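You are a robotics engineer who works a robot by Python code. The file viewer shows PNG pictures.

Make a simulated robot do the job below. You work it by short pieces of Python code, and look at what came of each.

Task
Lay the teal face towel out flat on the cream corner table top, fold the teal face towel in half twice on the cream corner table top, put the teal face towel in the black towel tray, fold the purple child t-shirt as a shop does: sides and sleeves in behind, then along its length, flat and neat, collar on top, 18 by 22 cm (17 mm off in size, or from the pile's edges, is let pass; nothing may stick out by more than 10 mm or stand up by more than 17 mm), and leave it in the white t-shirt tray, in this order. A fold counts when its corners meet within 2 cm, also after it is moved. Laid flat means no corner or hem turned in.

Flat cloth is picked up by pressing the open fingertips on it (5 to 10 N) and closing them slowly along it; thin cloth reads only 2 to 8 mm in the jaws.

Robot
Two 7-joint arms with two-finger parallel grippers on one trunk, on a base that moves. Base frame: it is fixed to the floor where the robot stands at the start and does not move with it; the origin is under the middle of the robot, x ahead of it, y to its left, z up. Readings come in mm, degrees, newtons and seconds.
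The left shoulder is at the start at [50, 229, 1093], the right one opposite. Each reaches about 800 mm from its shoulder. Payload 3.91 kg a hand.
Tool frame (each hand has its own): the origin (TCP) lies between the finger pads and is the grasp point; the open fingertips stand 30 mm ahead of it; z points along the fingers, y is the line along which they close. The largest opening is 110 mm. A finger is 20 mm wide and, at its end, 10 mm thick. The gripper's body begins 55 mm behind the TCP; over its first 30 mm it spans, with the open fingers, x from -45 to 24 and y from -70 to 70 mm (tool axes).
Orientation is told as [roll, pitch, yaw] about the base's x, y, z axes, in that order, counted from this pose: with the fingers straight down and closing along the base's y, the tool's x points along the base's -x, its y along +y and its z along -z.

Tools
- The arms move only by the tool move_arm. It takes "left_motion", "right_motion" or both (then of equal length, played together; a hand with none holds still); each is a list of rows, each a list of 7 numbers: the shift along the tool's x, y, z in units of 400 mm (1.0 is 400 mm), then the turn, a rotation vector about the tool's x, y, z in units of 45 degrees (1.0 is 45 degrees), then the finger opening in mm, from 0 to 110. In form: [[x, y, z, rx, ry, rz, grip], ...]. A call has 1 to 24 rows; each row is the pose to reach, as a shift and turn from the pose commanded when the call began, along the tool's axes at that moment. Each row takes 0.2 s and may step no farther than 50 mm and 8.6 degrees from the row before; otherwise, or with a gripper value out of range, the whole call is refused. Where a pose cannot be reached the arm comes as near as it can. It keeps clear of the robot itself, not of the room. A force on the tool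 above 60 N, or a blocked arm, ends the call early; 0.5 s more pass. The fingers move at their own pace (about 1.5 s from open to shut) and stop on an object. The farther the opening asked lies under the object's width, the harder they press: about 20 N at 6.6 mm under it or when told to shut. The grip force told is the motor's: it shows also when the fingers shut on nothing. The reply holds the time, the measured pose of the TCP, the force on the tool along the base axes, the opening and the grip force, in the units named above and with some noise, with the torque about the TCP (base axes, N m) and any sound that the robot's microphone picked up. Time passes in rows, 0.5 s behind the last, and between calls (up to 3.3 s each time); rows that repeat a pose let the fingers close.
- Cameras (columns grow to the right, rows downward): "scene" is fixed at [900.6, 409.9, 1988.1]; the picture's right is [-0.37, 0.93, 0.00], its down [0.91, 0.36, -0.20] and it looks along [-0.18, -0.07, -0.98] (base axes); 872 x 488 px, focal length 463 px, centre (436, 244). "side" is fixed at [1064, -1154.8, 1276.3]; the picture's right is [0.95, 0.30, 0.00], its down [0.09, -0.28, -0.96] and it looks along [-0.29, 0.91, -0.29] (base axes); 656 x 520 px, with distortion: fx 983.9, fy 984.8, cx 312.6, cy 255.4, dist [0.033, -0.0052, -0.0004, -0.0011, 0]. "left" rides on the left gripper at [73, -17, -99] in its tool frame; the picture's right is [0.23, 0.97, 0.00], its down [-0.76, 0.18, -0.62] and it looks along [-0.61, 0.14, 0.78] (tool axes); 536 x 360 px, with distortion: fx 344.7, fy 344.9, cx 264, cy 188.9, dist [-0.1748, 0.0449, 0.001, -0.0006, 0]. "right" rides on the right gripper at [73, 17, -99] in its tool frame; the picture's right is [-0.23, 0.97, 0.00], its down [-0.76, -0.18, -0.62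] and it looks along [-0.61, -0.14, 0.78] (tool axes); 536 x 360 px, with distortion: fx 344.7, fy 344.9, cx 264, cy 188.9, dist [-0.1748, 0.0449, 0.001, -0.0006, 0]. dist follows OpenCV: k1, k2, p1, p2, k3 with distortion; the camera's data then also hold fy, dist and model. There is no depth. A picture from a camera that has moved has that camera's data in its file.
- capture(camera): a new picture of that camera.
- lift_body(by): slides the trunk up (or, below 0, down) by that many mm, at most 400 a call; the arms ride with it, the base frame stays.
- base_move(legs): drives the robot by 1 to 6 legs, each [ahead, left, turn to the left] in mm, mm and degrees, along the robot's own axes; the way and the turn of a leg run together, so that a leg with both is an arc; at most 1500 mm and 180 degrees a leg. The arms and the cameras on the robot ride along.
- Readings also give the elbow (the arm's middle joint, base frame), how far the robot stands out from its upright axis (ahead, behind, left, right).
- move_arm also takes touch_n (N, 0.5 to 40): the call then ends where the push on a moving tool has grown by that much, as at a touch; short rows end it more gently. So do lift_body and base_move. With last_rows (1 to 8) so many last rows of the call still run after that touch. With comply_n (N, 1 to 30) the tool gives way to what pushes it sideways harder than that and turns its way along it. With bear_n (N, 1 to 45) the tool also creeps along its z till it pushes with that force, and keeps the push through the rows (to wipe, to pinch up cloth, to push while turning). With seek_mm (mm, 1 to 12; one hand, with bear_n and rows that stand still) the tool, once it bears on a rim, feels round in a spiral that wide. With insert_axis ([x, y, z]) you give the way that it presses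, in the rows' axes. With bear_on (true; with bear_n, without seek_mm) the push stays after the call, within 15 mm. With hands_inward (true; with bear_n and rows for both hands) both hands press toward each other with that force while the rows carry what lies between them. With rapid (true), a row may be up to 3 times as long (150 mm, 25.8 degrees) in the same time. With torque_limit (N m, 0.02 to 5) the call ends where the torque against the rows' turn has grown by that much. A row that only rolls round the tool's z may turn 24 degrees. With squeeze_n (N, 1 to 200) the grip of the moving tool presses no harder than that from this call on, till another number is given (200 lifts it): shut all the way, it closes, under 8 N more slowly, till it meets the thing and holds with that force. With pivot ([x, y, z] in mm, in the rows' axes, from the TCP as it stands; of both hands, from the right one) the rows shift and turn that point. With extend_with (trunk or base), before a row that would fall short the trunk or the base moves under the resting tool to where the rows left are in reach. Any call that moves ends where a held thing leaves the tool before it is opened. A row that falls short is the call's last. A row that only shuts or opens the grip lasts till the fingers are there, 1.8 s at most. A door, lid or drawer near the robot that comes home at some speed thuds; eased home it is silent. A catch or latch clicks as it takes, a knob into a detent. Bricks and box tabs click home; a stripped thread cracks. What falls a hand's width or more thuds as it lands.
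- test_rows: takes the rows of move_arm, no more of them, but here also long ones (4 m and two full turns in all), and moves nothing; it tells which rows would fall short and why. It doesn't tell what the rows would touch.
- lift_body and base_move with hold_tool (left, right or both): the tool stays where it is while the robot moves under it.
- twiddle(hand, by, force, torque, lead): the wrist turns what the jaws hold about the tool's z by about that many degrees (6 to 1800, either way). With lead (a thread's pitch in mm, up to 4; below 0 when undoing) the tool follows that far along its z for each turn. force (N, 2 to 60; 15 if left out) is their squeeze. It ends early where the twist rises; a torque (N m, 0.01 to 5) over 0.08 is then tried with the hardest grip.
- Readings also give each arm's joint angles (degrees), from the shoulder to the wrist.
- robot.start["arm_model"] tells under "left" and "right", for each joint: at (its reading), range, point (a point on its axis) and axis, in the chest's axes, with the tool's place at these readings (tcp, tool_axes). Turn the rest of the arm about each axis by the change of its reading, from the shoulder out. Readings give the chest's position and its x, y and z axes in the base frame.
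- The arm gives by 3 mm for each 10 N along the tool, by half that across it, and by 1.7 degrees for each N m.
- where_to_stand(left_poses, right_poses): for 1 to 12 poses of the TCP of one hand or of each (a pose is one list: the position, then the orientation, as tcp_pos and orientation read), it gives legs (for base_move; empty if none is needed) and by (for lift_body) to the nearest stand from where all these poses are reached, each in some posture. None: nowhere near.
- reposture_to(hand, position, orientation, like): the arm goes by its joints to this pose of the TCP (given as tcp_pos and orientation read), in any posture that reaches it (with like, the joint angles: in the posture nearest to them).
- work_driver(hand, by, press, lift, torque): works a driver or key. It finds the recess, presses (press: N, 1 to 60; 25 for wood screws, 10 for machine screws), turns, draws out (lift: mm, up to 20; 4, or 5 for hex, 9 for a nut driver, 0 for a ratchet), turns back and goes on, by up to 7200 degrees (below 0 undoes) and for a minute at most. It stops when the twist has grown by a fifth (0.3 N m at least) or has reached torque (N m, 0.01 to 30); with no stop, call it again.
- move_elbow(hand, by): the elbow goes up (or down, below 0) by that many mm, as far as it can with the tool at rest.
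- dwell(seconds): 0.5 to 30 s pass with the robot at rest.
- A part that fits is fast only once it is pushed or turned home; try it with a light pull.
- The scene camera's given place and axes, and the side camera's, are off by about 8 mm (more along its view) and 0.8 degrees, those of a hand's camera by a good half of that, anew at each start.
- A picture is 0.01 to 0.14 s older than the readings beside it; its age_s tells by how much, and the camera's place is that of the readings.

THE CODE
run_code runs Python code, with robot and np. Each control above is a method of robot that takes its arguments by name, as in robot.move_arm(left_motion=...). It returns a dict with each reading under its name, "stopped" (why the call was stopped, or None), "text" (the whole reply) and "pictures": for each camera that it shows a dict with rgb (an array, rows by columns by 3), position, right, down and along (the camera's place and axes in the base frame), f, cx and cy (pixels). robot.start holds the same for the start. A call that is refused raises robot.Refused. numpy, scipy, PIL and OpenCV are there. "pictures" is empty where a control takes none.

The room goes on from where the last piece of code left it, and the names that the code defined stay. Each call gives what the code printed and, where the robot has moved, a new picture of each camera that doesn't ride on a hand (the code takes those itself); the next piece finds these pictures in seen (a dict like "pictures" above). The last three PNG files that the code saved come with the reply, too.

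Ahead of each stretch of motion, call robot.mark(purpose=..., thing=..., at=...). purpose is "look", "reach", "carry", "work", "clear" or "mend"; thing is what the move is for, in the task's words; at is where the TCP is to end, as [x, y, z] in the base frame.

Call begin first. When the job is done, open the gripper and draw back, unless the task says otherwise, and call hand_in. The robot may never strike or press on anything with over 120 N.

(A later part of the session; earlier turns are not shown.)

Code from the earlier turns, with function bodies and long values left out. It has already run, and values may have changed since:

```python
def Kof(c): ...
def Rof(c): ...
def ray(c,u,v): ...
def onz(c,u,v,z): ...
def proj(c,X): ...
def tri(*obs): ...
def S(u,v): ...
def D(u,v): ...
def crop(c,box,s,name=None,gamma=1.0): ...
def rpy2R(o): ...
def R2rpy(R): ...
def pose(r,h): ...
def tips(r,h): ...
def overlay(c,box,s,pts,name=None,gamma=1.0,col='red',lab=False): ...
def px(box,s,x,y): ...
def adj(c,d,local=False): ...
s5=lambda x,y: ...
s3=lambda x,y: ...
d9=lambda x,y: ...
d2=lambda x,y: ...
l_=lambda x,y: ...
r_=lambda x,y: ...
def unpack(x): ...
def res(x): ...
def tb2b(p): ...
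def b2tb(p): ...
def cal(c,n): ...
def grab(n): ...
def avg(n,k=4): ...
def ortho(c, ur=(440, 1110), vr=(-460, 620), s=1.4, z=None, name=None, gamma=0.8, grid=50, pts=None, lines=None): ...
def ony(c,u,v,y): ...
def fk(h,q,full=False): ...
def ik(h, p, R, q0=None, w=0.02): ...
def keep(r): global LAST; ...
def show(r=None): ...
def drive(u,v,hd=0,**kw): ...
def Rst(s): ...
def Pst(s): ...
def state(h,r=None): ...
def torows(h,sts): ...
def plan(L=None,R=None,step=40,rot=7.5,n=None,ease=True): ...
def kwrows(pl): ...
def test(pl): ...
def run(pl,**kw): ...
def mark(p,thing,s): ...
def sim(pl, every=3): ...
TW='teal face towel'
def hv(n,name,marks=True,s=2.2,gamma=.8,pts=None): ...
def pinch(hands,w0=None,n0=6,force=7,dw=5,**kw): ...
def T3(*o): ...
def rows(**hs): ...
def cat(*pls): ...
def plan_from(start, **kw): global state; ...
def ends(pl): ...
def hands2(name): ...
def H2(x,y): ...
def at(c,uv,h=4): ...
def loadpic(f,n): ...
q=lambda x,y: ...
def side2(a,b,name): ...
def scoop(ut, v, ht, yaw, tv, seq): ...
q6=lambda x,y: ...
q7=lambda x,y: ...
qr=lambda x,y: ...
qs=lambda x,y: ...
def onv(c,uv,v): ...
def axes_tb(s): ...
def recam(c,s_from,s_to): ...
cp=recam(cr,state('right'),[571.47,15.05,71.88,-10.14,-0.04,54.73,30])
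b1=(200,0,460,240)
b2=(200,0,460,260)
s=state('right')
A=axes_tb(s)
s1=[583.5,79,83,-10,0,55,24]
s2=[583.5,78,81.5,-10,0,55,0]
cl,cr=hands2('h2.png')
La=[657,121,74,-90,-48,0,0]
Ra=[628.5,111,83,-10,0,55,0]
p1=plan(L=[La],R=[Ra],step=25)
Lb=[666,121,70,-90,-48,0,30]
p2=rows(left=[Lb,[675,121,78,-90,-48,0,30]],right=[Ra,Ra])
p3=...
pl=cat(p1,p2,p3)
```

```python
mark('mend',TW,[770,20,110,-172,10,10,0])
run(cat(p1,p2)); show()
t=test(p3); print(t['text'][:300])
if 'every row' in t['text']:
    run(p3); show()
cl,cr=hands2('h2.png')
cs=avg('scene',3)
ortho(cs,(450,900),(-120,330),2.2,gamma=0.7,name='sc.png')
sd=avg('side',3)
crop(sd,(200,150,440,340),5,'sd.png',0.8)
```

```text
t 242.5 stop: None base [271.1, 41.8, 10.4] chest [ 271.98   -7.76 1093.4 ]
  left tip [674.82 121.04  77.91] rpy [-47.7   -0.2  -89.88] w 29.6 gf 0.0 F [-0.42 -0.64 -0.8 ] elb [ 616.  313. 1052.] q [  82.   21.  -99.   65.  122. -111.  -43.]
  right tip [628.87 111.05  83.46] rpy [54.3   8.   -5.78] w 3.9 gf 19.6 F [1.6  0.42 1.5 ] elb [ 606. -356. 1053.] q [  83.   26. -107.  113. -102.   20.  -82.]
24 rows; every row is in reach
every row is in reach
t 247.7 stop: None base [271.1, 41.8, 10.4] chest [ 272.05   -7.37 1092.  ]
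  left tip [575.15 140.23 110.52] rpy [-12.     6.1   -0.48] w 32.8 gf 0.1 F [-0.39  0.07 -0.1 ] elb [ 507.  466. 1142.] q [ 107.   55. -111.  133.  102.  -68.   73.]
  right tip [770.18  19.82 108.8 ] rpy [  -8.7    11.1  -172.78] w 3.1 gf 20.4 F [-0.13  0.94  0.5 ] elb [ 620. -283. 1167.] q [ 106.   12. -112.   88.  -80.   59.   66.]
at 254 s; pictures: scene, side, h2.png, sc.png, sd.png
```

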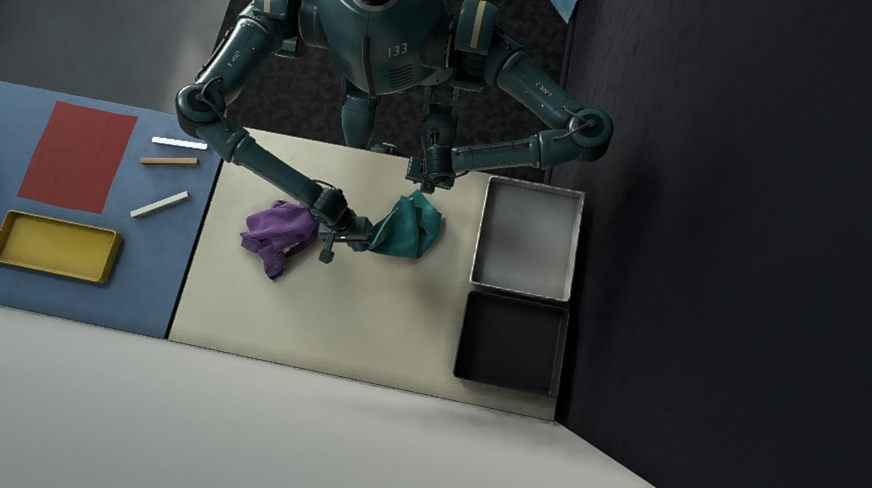

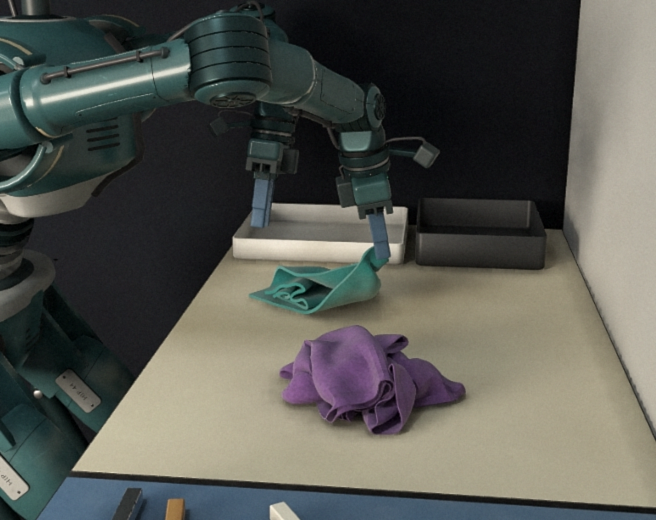

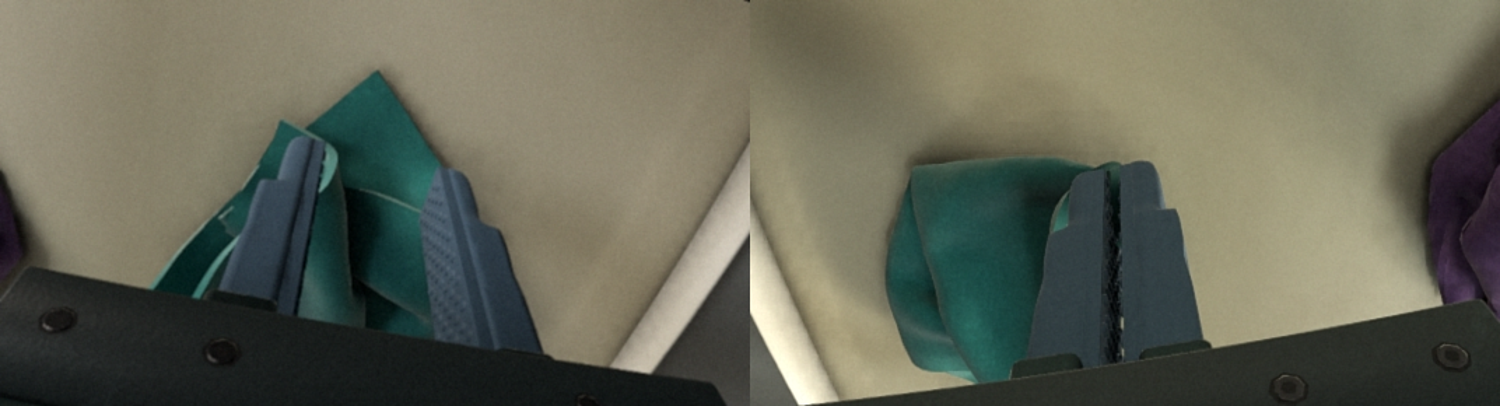

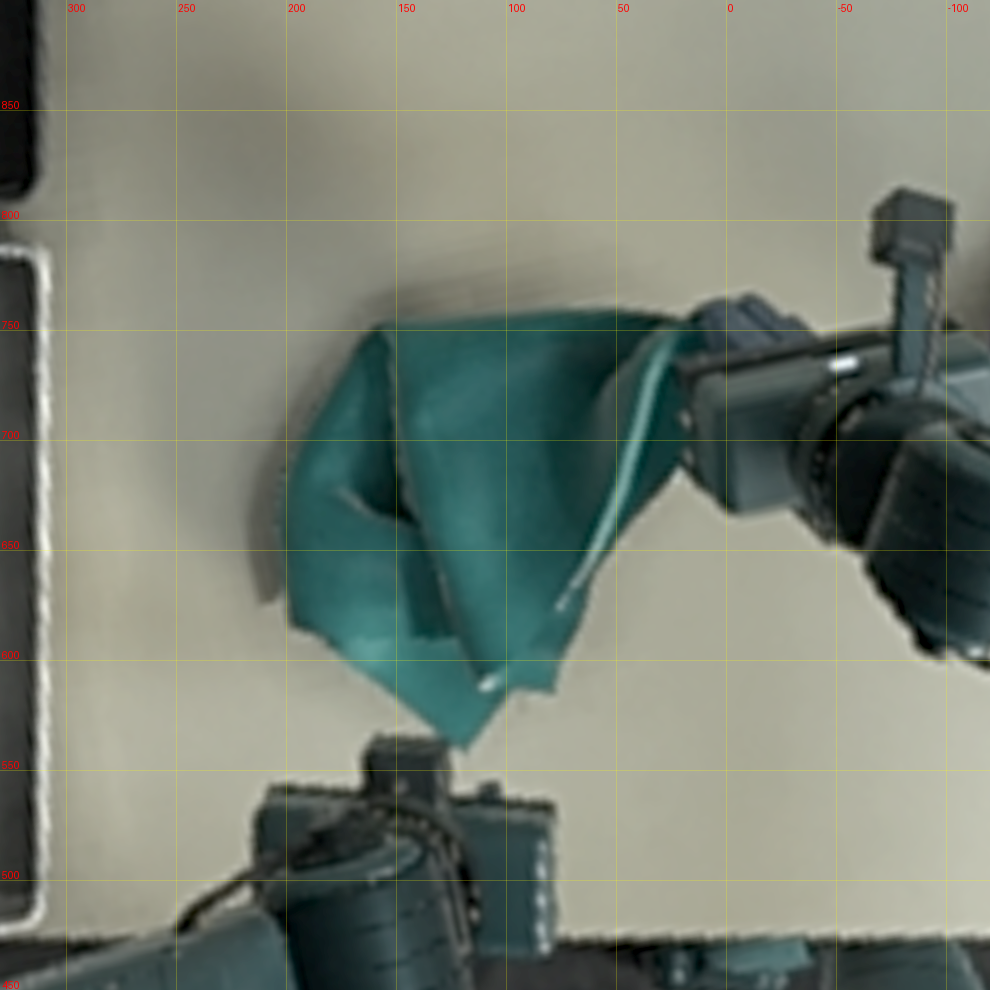

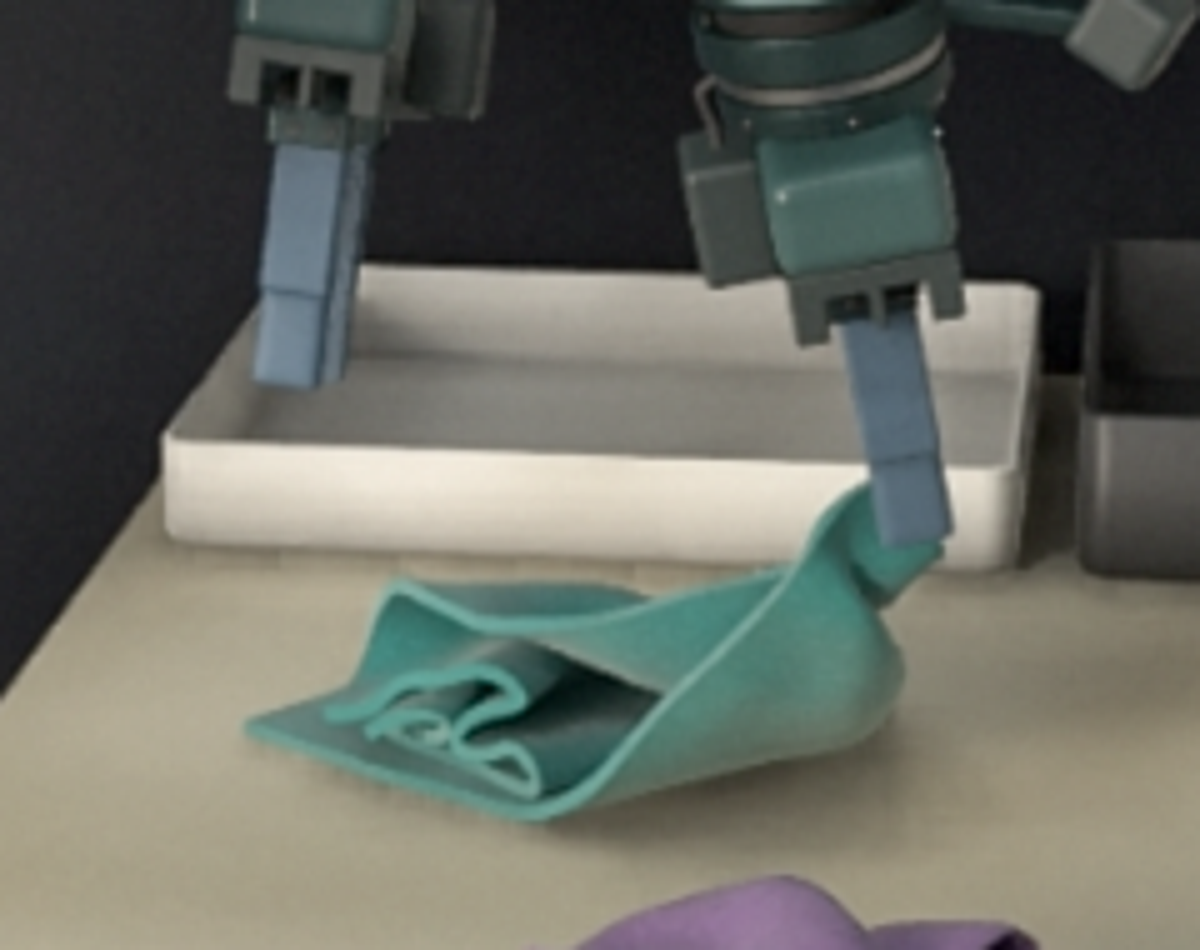

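```python
box=(170,30,350,210); crop(cl,box,6,'cl.png',0.6)
for p in [(378,71),(305,128),(440,168),(345,190),(420,211),(281,122)]:
    print(p,at(cl,H2(*p),3))
```

```text
(378, 71) [560.99 118.48]
(305, 128) [600.08  87.79]
(440, 168) [599.75 162.61]
(345, 190) [627.92 116.62]
(420, 211) [626.64 159.72]
(281, 122) [600.53  74.13]
at 254 s; pictures: cl.png
```

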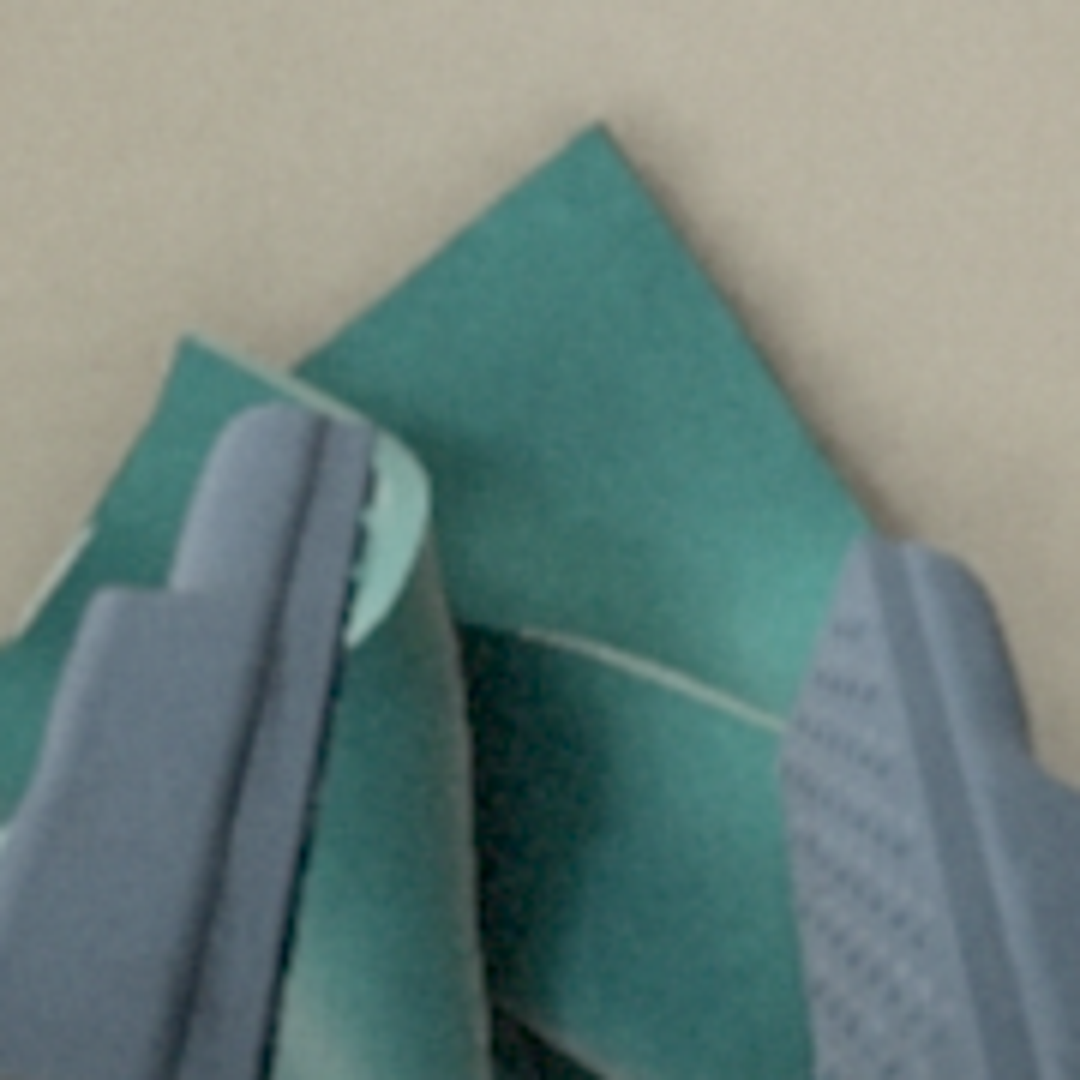

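```python
s=[579.3,120.7,7,-39,3.7,4.7,32]
pl=plan(L=[[574,122,45,-34,2,2,32],s],step=28)
t=test(pl); print(t['text'][:200])
mark('mend',TW,s)
run(pl); show()
cl=grab('left'); crop(cl,(150,40,400,290),4,'cl0.png',0.6)
pinch(['left'],n0=4,force=5,dw=5); show()
cl=grab('left'); crop(cl,(150,40,400,290),4,'cl.png',0.6)
```

```text
8 rows; every row is in reach
every row is in reach
t 260.9 stop: None base [271.1, 41.8, 10.4] chest [ 272.21   -7.6  1092.7 ]
  left tip [578.56 121.24   6.87] rpy [  6.     0.4  -39.18] w 32.8 gf 0.2 F [-0.63 -0.09  0.7 ] elb [ 594.  369. 1119.] q [  98.   31. -123.  130.   73.  -69.   62.]
  right tip [770.07  19.84 108.9 ] rpy [  -8.7    11.1  -172.68] w 3.1 gf 19.9 F [-0.04  0.92  0.4 ] elb [ 620. -283. 1167.] q [ 106.   12. -112.   89.  -80.   59.   66.]
t 270.0 stop: None base [271.1, 41.8, 10.4] chest [ 272.1    -7.68 1092.7 ]
  left tip [579.45 120.84   4.09] rpy [  6.5    0.1  -38.98] w 6.6 gf 3.8 F [0.4  0.54 5.7 ] elb [ 595.  367. 1117.] q [  97.   31. -123.  130.   72.  -70.   63.]
  right tip [769.86  19.78 109.1 ] rpy [  -8.7    11.1  -172.68] w 3.1 gf 20.1 F [-0.04  0.92  0.5 ] elb [ 620. -283. 1167.] q [ 106.   12. -112.   89.  -80.   59.   66.]
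at 270 s; pictures: scene, side, cl0.png, cl.png
```

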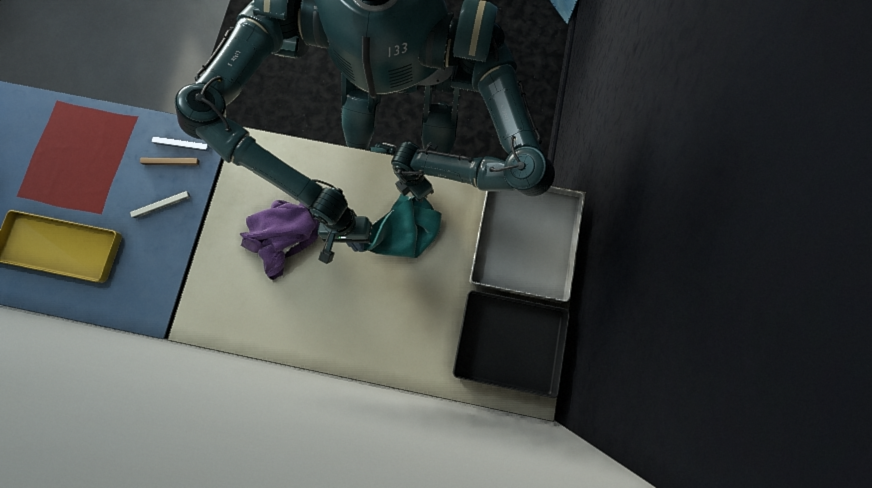

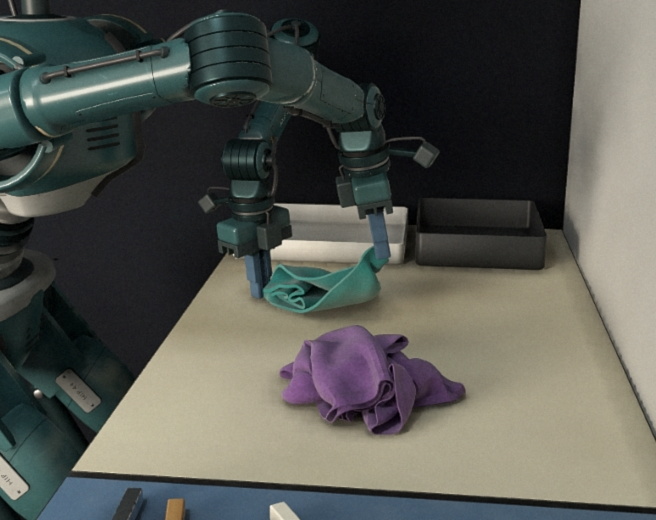

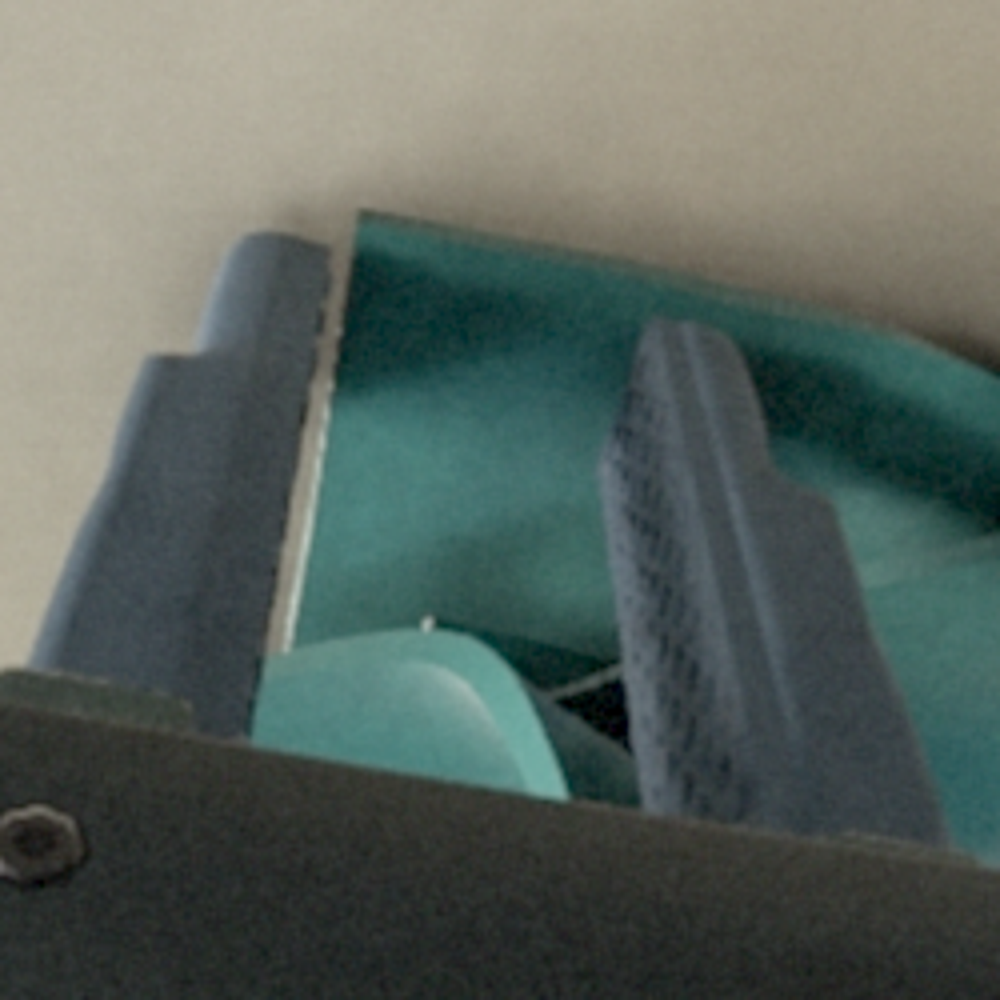

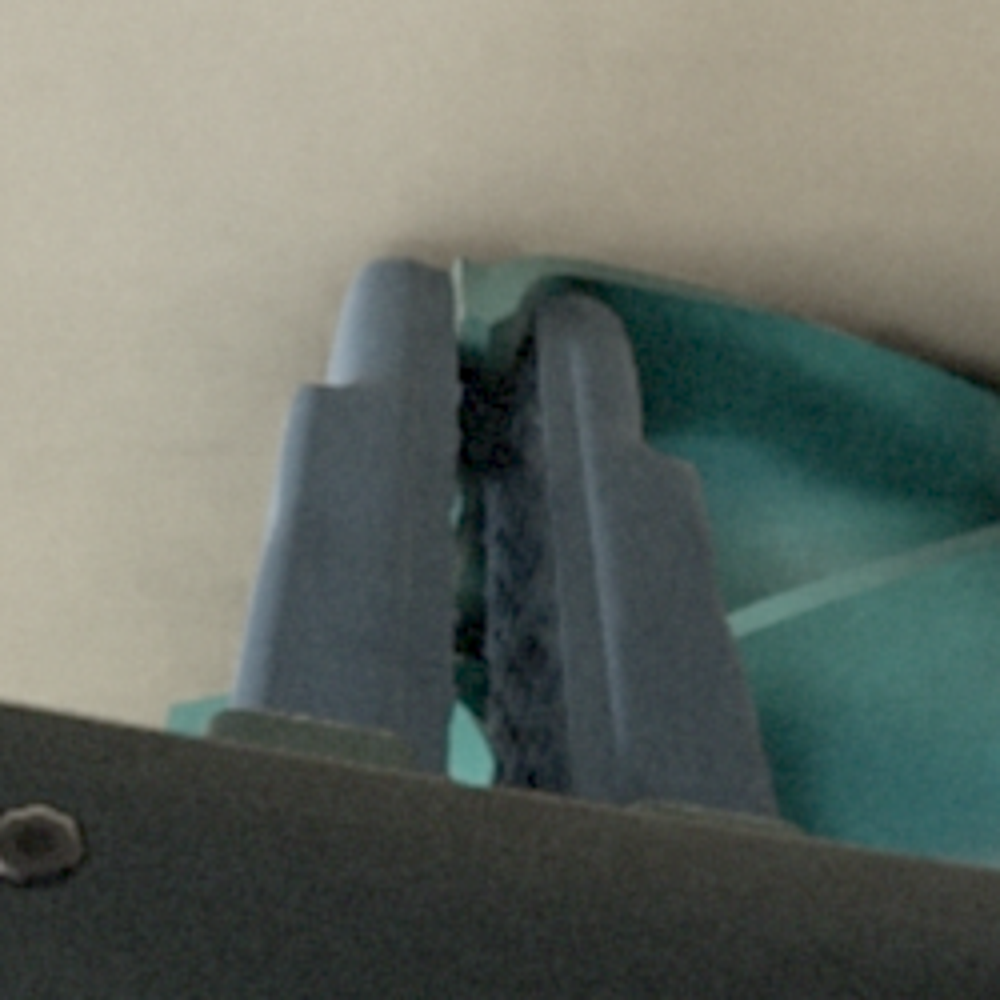

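```python
pl=plan(L=[[574,118,60,-32,0,4,0],[560,112,180,-14,-2,2,0],[552,165,300,0,-3,4,0]],
        R=[[795,22,120,-175,10,10,0],[820,62,195,-178,12,11,0],[826,165,312,-180,18,14,0]],step=32)
print([round(float(np.linalg.norm(np.array(a[:3])-np.array(b[:3])))) for a,b in zip(pl['left'],pl['right'])])
t=test(pl); print(t['text'][:300])
if 'every row' in t['text']:
    mark('mend',TW,[552,165,300,0,-3,4,0])
    run(pl); show()
    cl,cr=hands2('h2.png')
    cs=avg('scene',2)
    ortho(cs,(450,900),(-120,330),2.2,gamma=0.7,name='sc.png')
    sd=avg('side',3)
    crop(sd,(200,60,480,340),4,'sd.png',0.8)
```

```text
[241, 247, 251, 256, 261, 264, 266, 269, 271, 273, 274, 274]
12 rows; every row is in reach
every row is in reach
t 272.9 stop: None base [271.1, 41.8, 10.4] chest [ 272.21   -7.6  1092.1 ]
  left tip [553.88 167.42 298.82] rpy [ 3.7   3.6  -0.08] w 6.2 gf 2.8 F [-0.37 -0.34  0.  ] elb [ 489.  441. 1236.] q [ 131.   48.  -95.  126.  130. -100.   78.]
  right tip [825.98 165.28 312.46] rpy [-14.7   17.7  177.42] w 3.1 gf 20.1 F [-0.    1.12  0.5 ] elb [ 585. -127. 1217.] q [116. -17. -98.  40. -69.  77.  58.]
at 275 s; pictures: scene, side, h2.png, sc.png, sd.png
```

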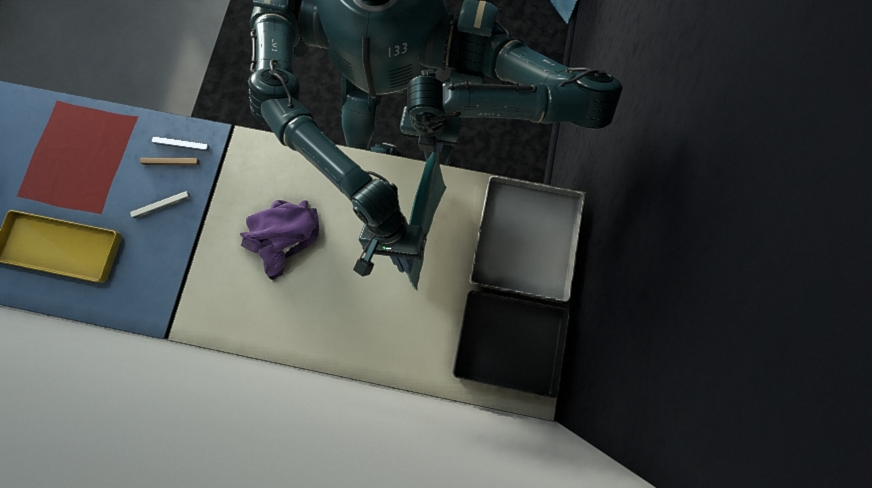

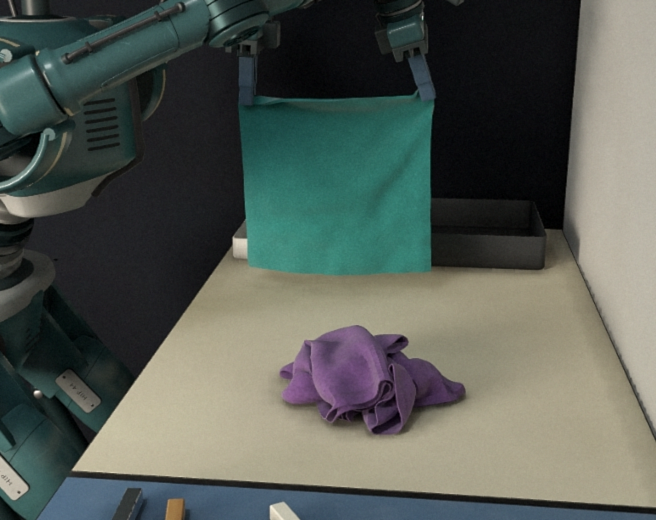

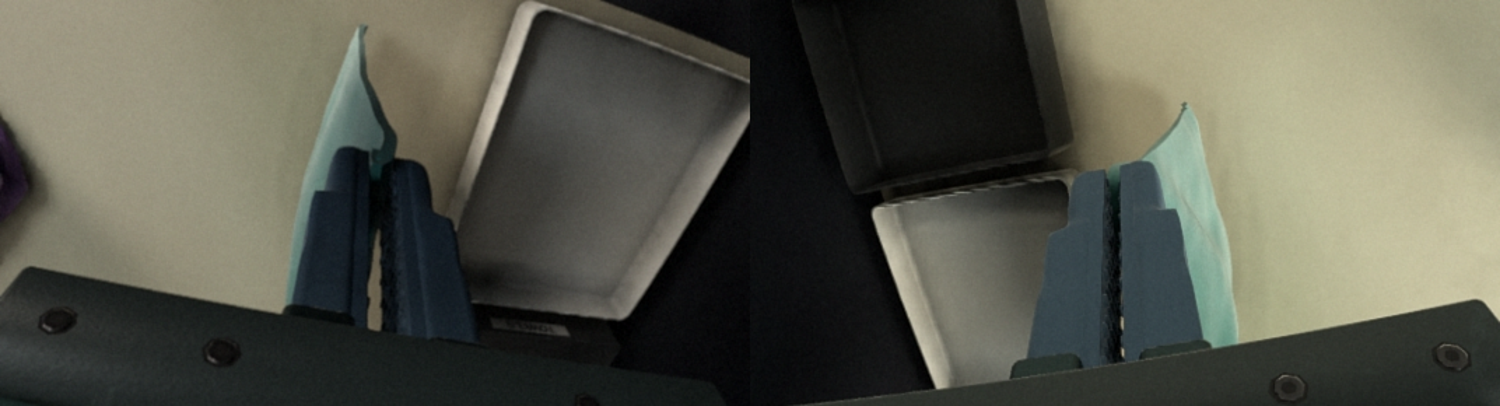

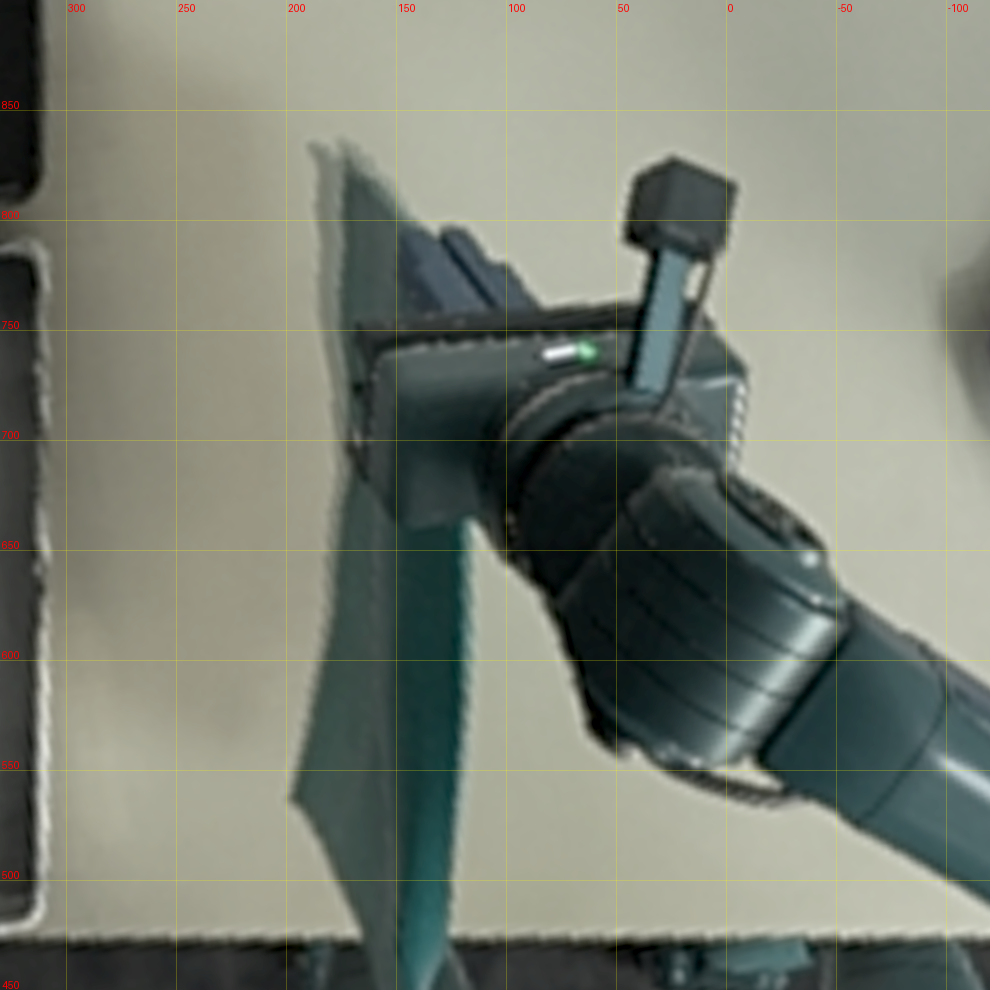

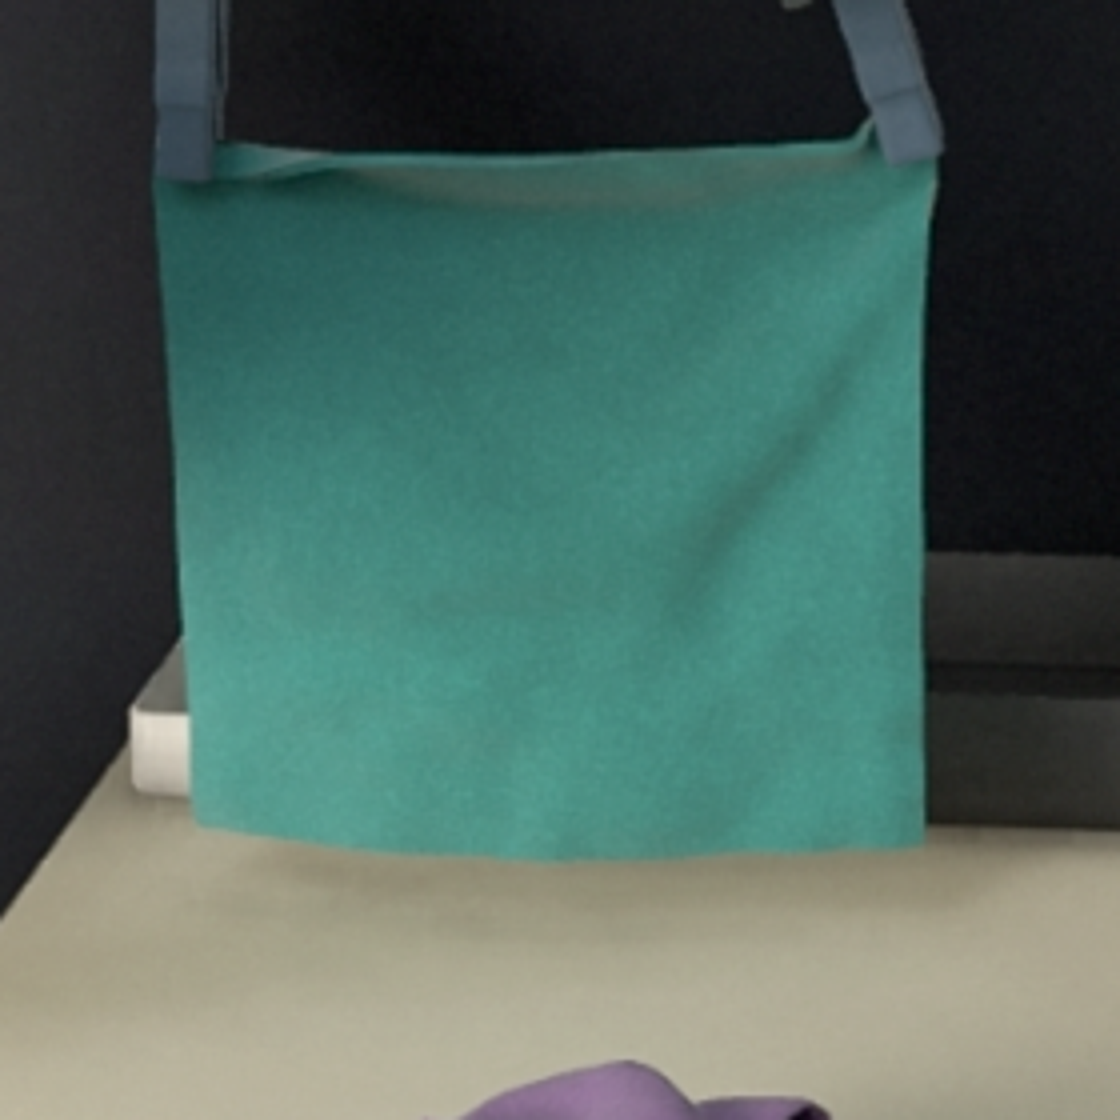

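```python
p1=plan(L=[[553,-55,296,0,0,-8,0]],R=[[826,-55,308,-180,14,0,0]],n=8)
p2=plan_from(ends(p1),L=[[552,20,240,0,-2,-4,0],[552,172,126,0,-6,2,0]],R=[[826,20,252,-180,14,4,0],[826,172,138,-180,14,14,0]],n=11)
pl=cat(p1,p2)
t=test(pl); print(t['text'][:300])
if 'every row' in t['text']:
    mark('work',TW,[552,172,126,0,-6,2,0])
    run(pl); show()
    cl,cr=hands2('h2.png')
    cs=avg('scene',2)
    ortho(cs,(450,900),(-120,330),2.2,gamma=0.7,name='sc.png')
    sd=avg('side',3)
    crop(sd,(200,120,480,340),4.5,'sd.png',0.8)
```

```text
19 rows; every row is in reach
every row is in reach
t 279.7 stop: None base [271.1, 41.8, 10.4] chest [ 272.23   -7.5  1092.5 ]
  left tip [552.46 171.74 125.88] rpy [ 1.8   6.   -0.08] w 6.2 gf 2.8 F [-0.46 -0.32  0.2 ] elb [ 514.  446. 1187.] q [ 119.   50. -118.  137.  104.  -76.   80.]
  right tip [826.43 171.47 137.24] rpy [-13.9   14.   178.52] w 2.7 gf 20.1 F [-0.43  0.99  0.6 ] elb [ 611. -131. 1135.] q [ 100.  -16. -107.   47.  -76.   64.   62.]
at 280 s; pictures: scene, side, h2.png, sc.png, sd.png
```

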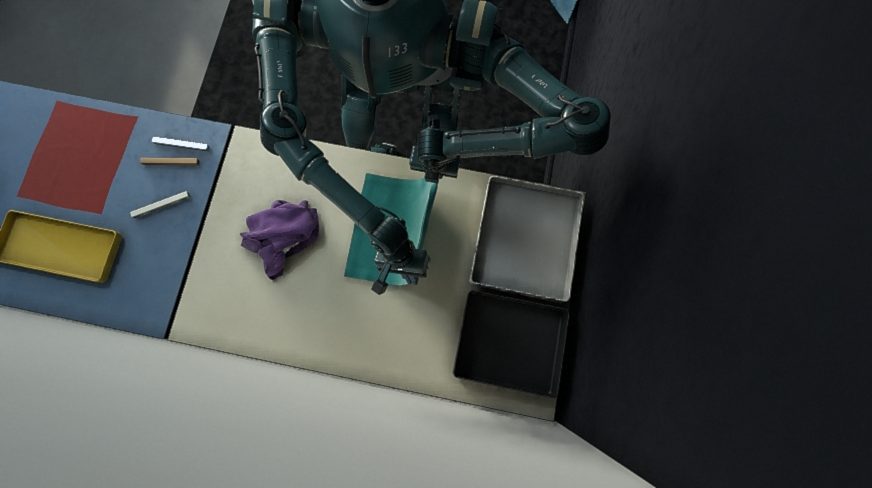

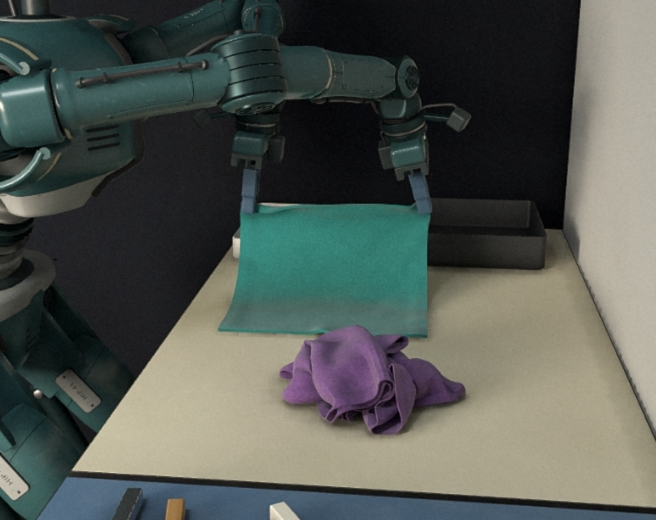

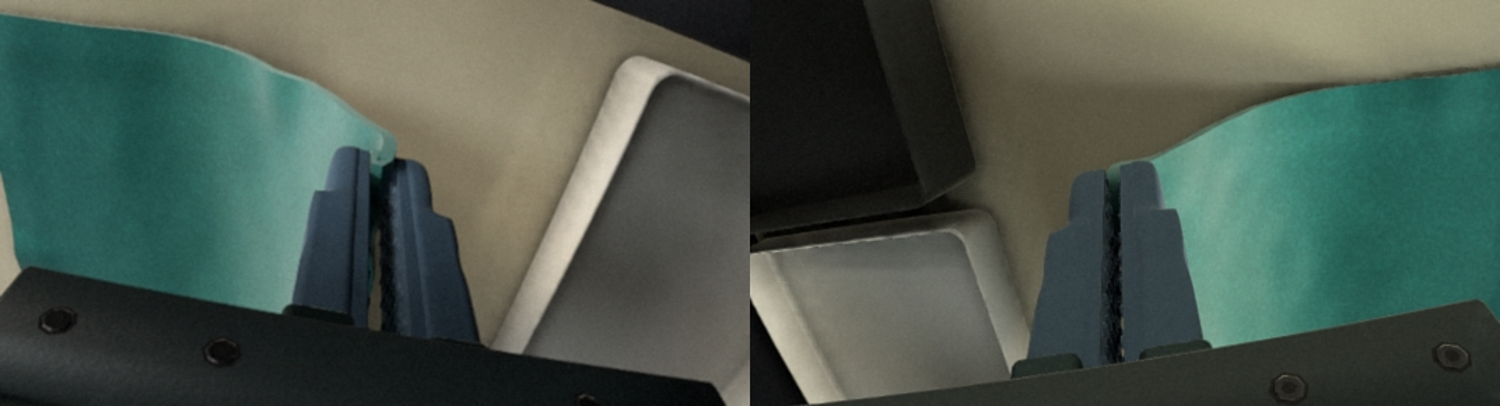

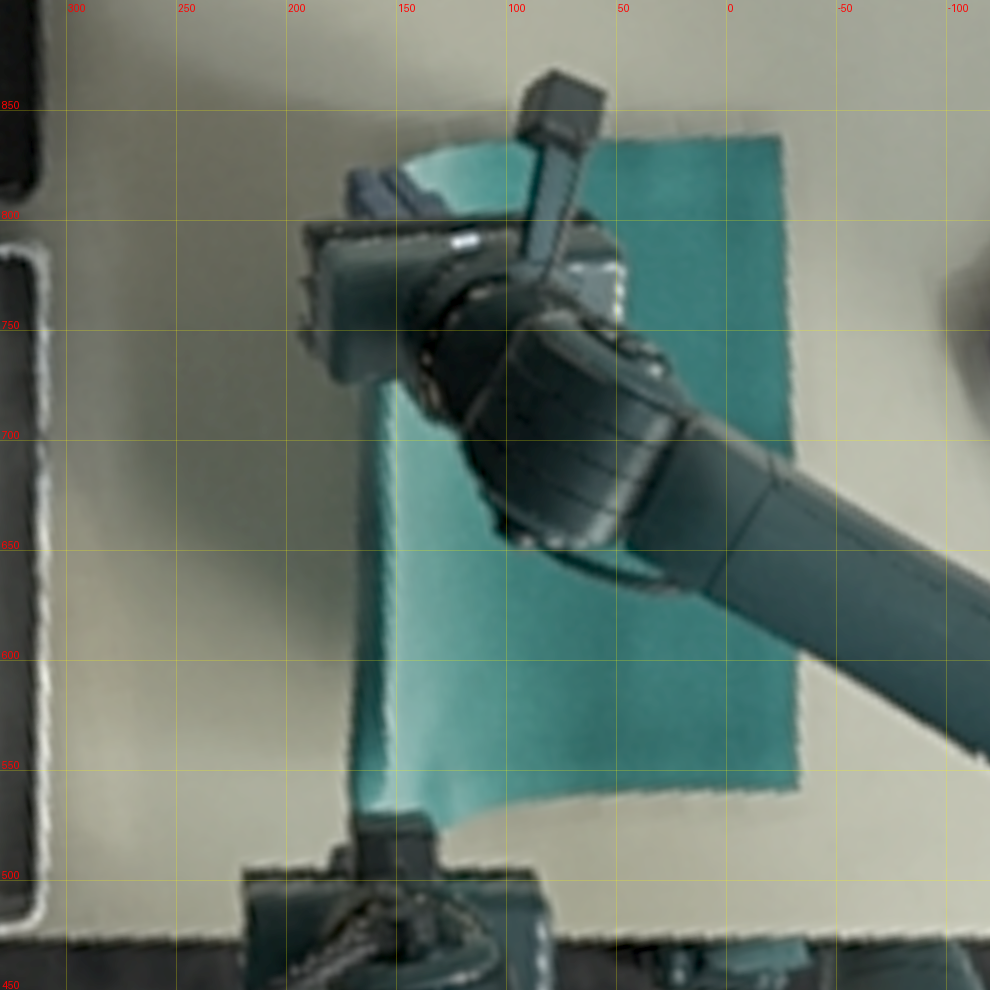

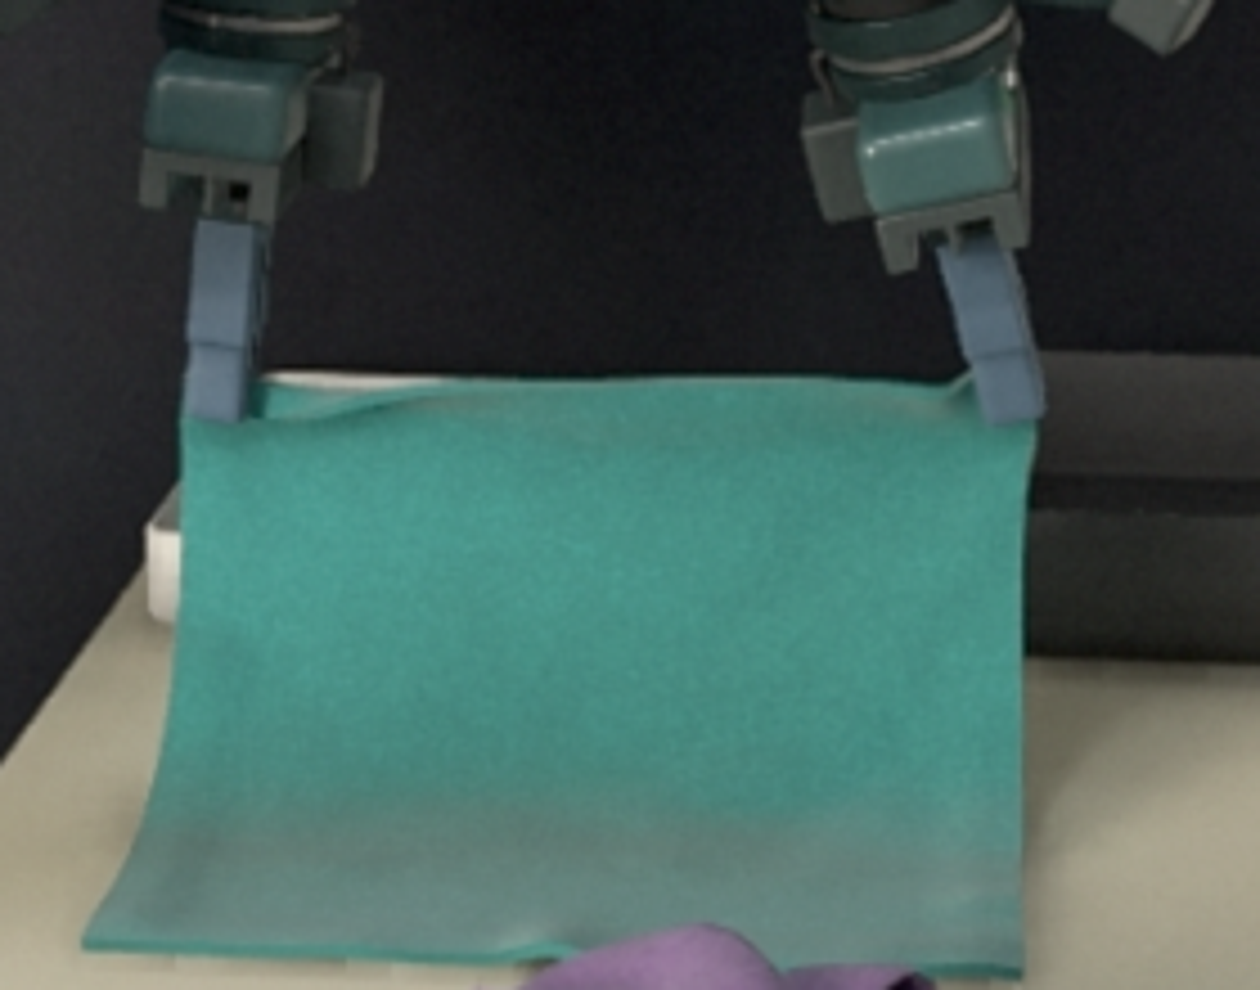

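```python
Lf=[555,-8,15,1.5,0,-15,0]; Rf=[828,-11,17,-178.5,10,35,0]
pl=plan(L=[[553,105,118,0,-4,-3,0],[554.5,35,76,1,-1,-10,0],Lf],R=[[827,105,129,-180,13,20,0],[828,30,84,-179,11,29,0],Rf],step=26)
t=test(pl); print(t['text'][:300])
if 'every row' in t['text']:
    mark('work',TW,Lf)
    run(pl); show()
    cl,cr=hands2('h2.png')
    cs=avg('scene',2)
    ortho(cs,(450,900),(-120,330),2.2,gamma=0.7,name='sc.png')
    sd=avg('side',3)
    crop(sd,(200,200,460,360),5,'sd.png',0.8)
```

```text
11 rows; every row is in reach
every row is in reach
t 282.7 stop: None base [271.1, 41.8, 10.4] chest [ 272.13   -7.48 1093.2 ]
  left tip [555.68  -7.35  14.06] rpy [-14.5    0.2    1.82] w 6.2 gf 3.2 F [-0.72 -0.07  0.5 ] elb [ 619.  309. 1118.] q [  97.   20. -120.  126.   72.  -51.  113.]
  right tip [828.01 -10.97  17.48] rpy [-35.5   10.4  177.92] w 3.1 gf 20.3 F [1.19 1.51 2.4 ] elb [ 607. -354. 1048.] q [  82.   26. -104.   78.  -74.   38.   40.]
at 283 s; pictures: scene, side, h2.png, sc.png, sd.png
```

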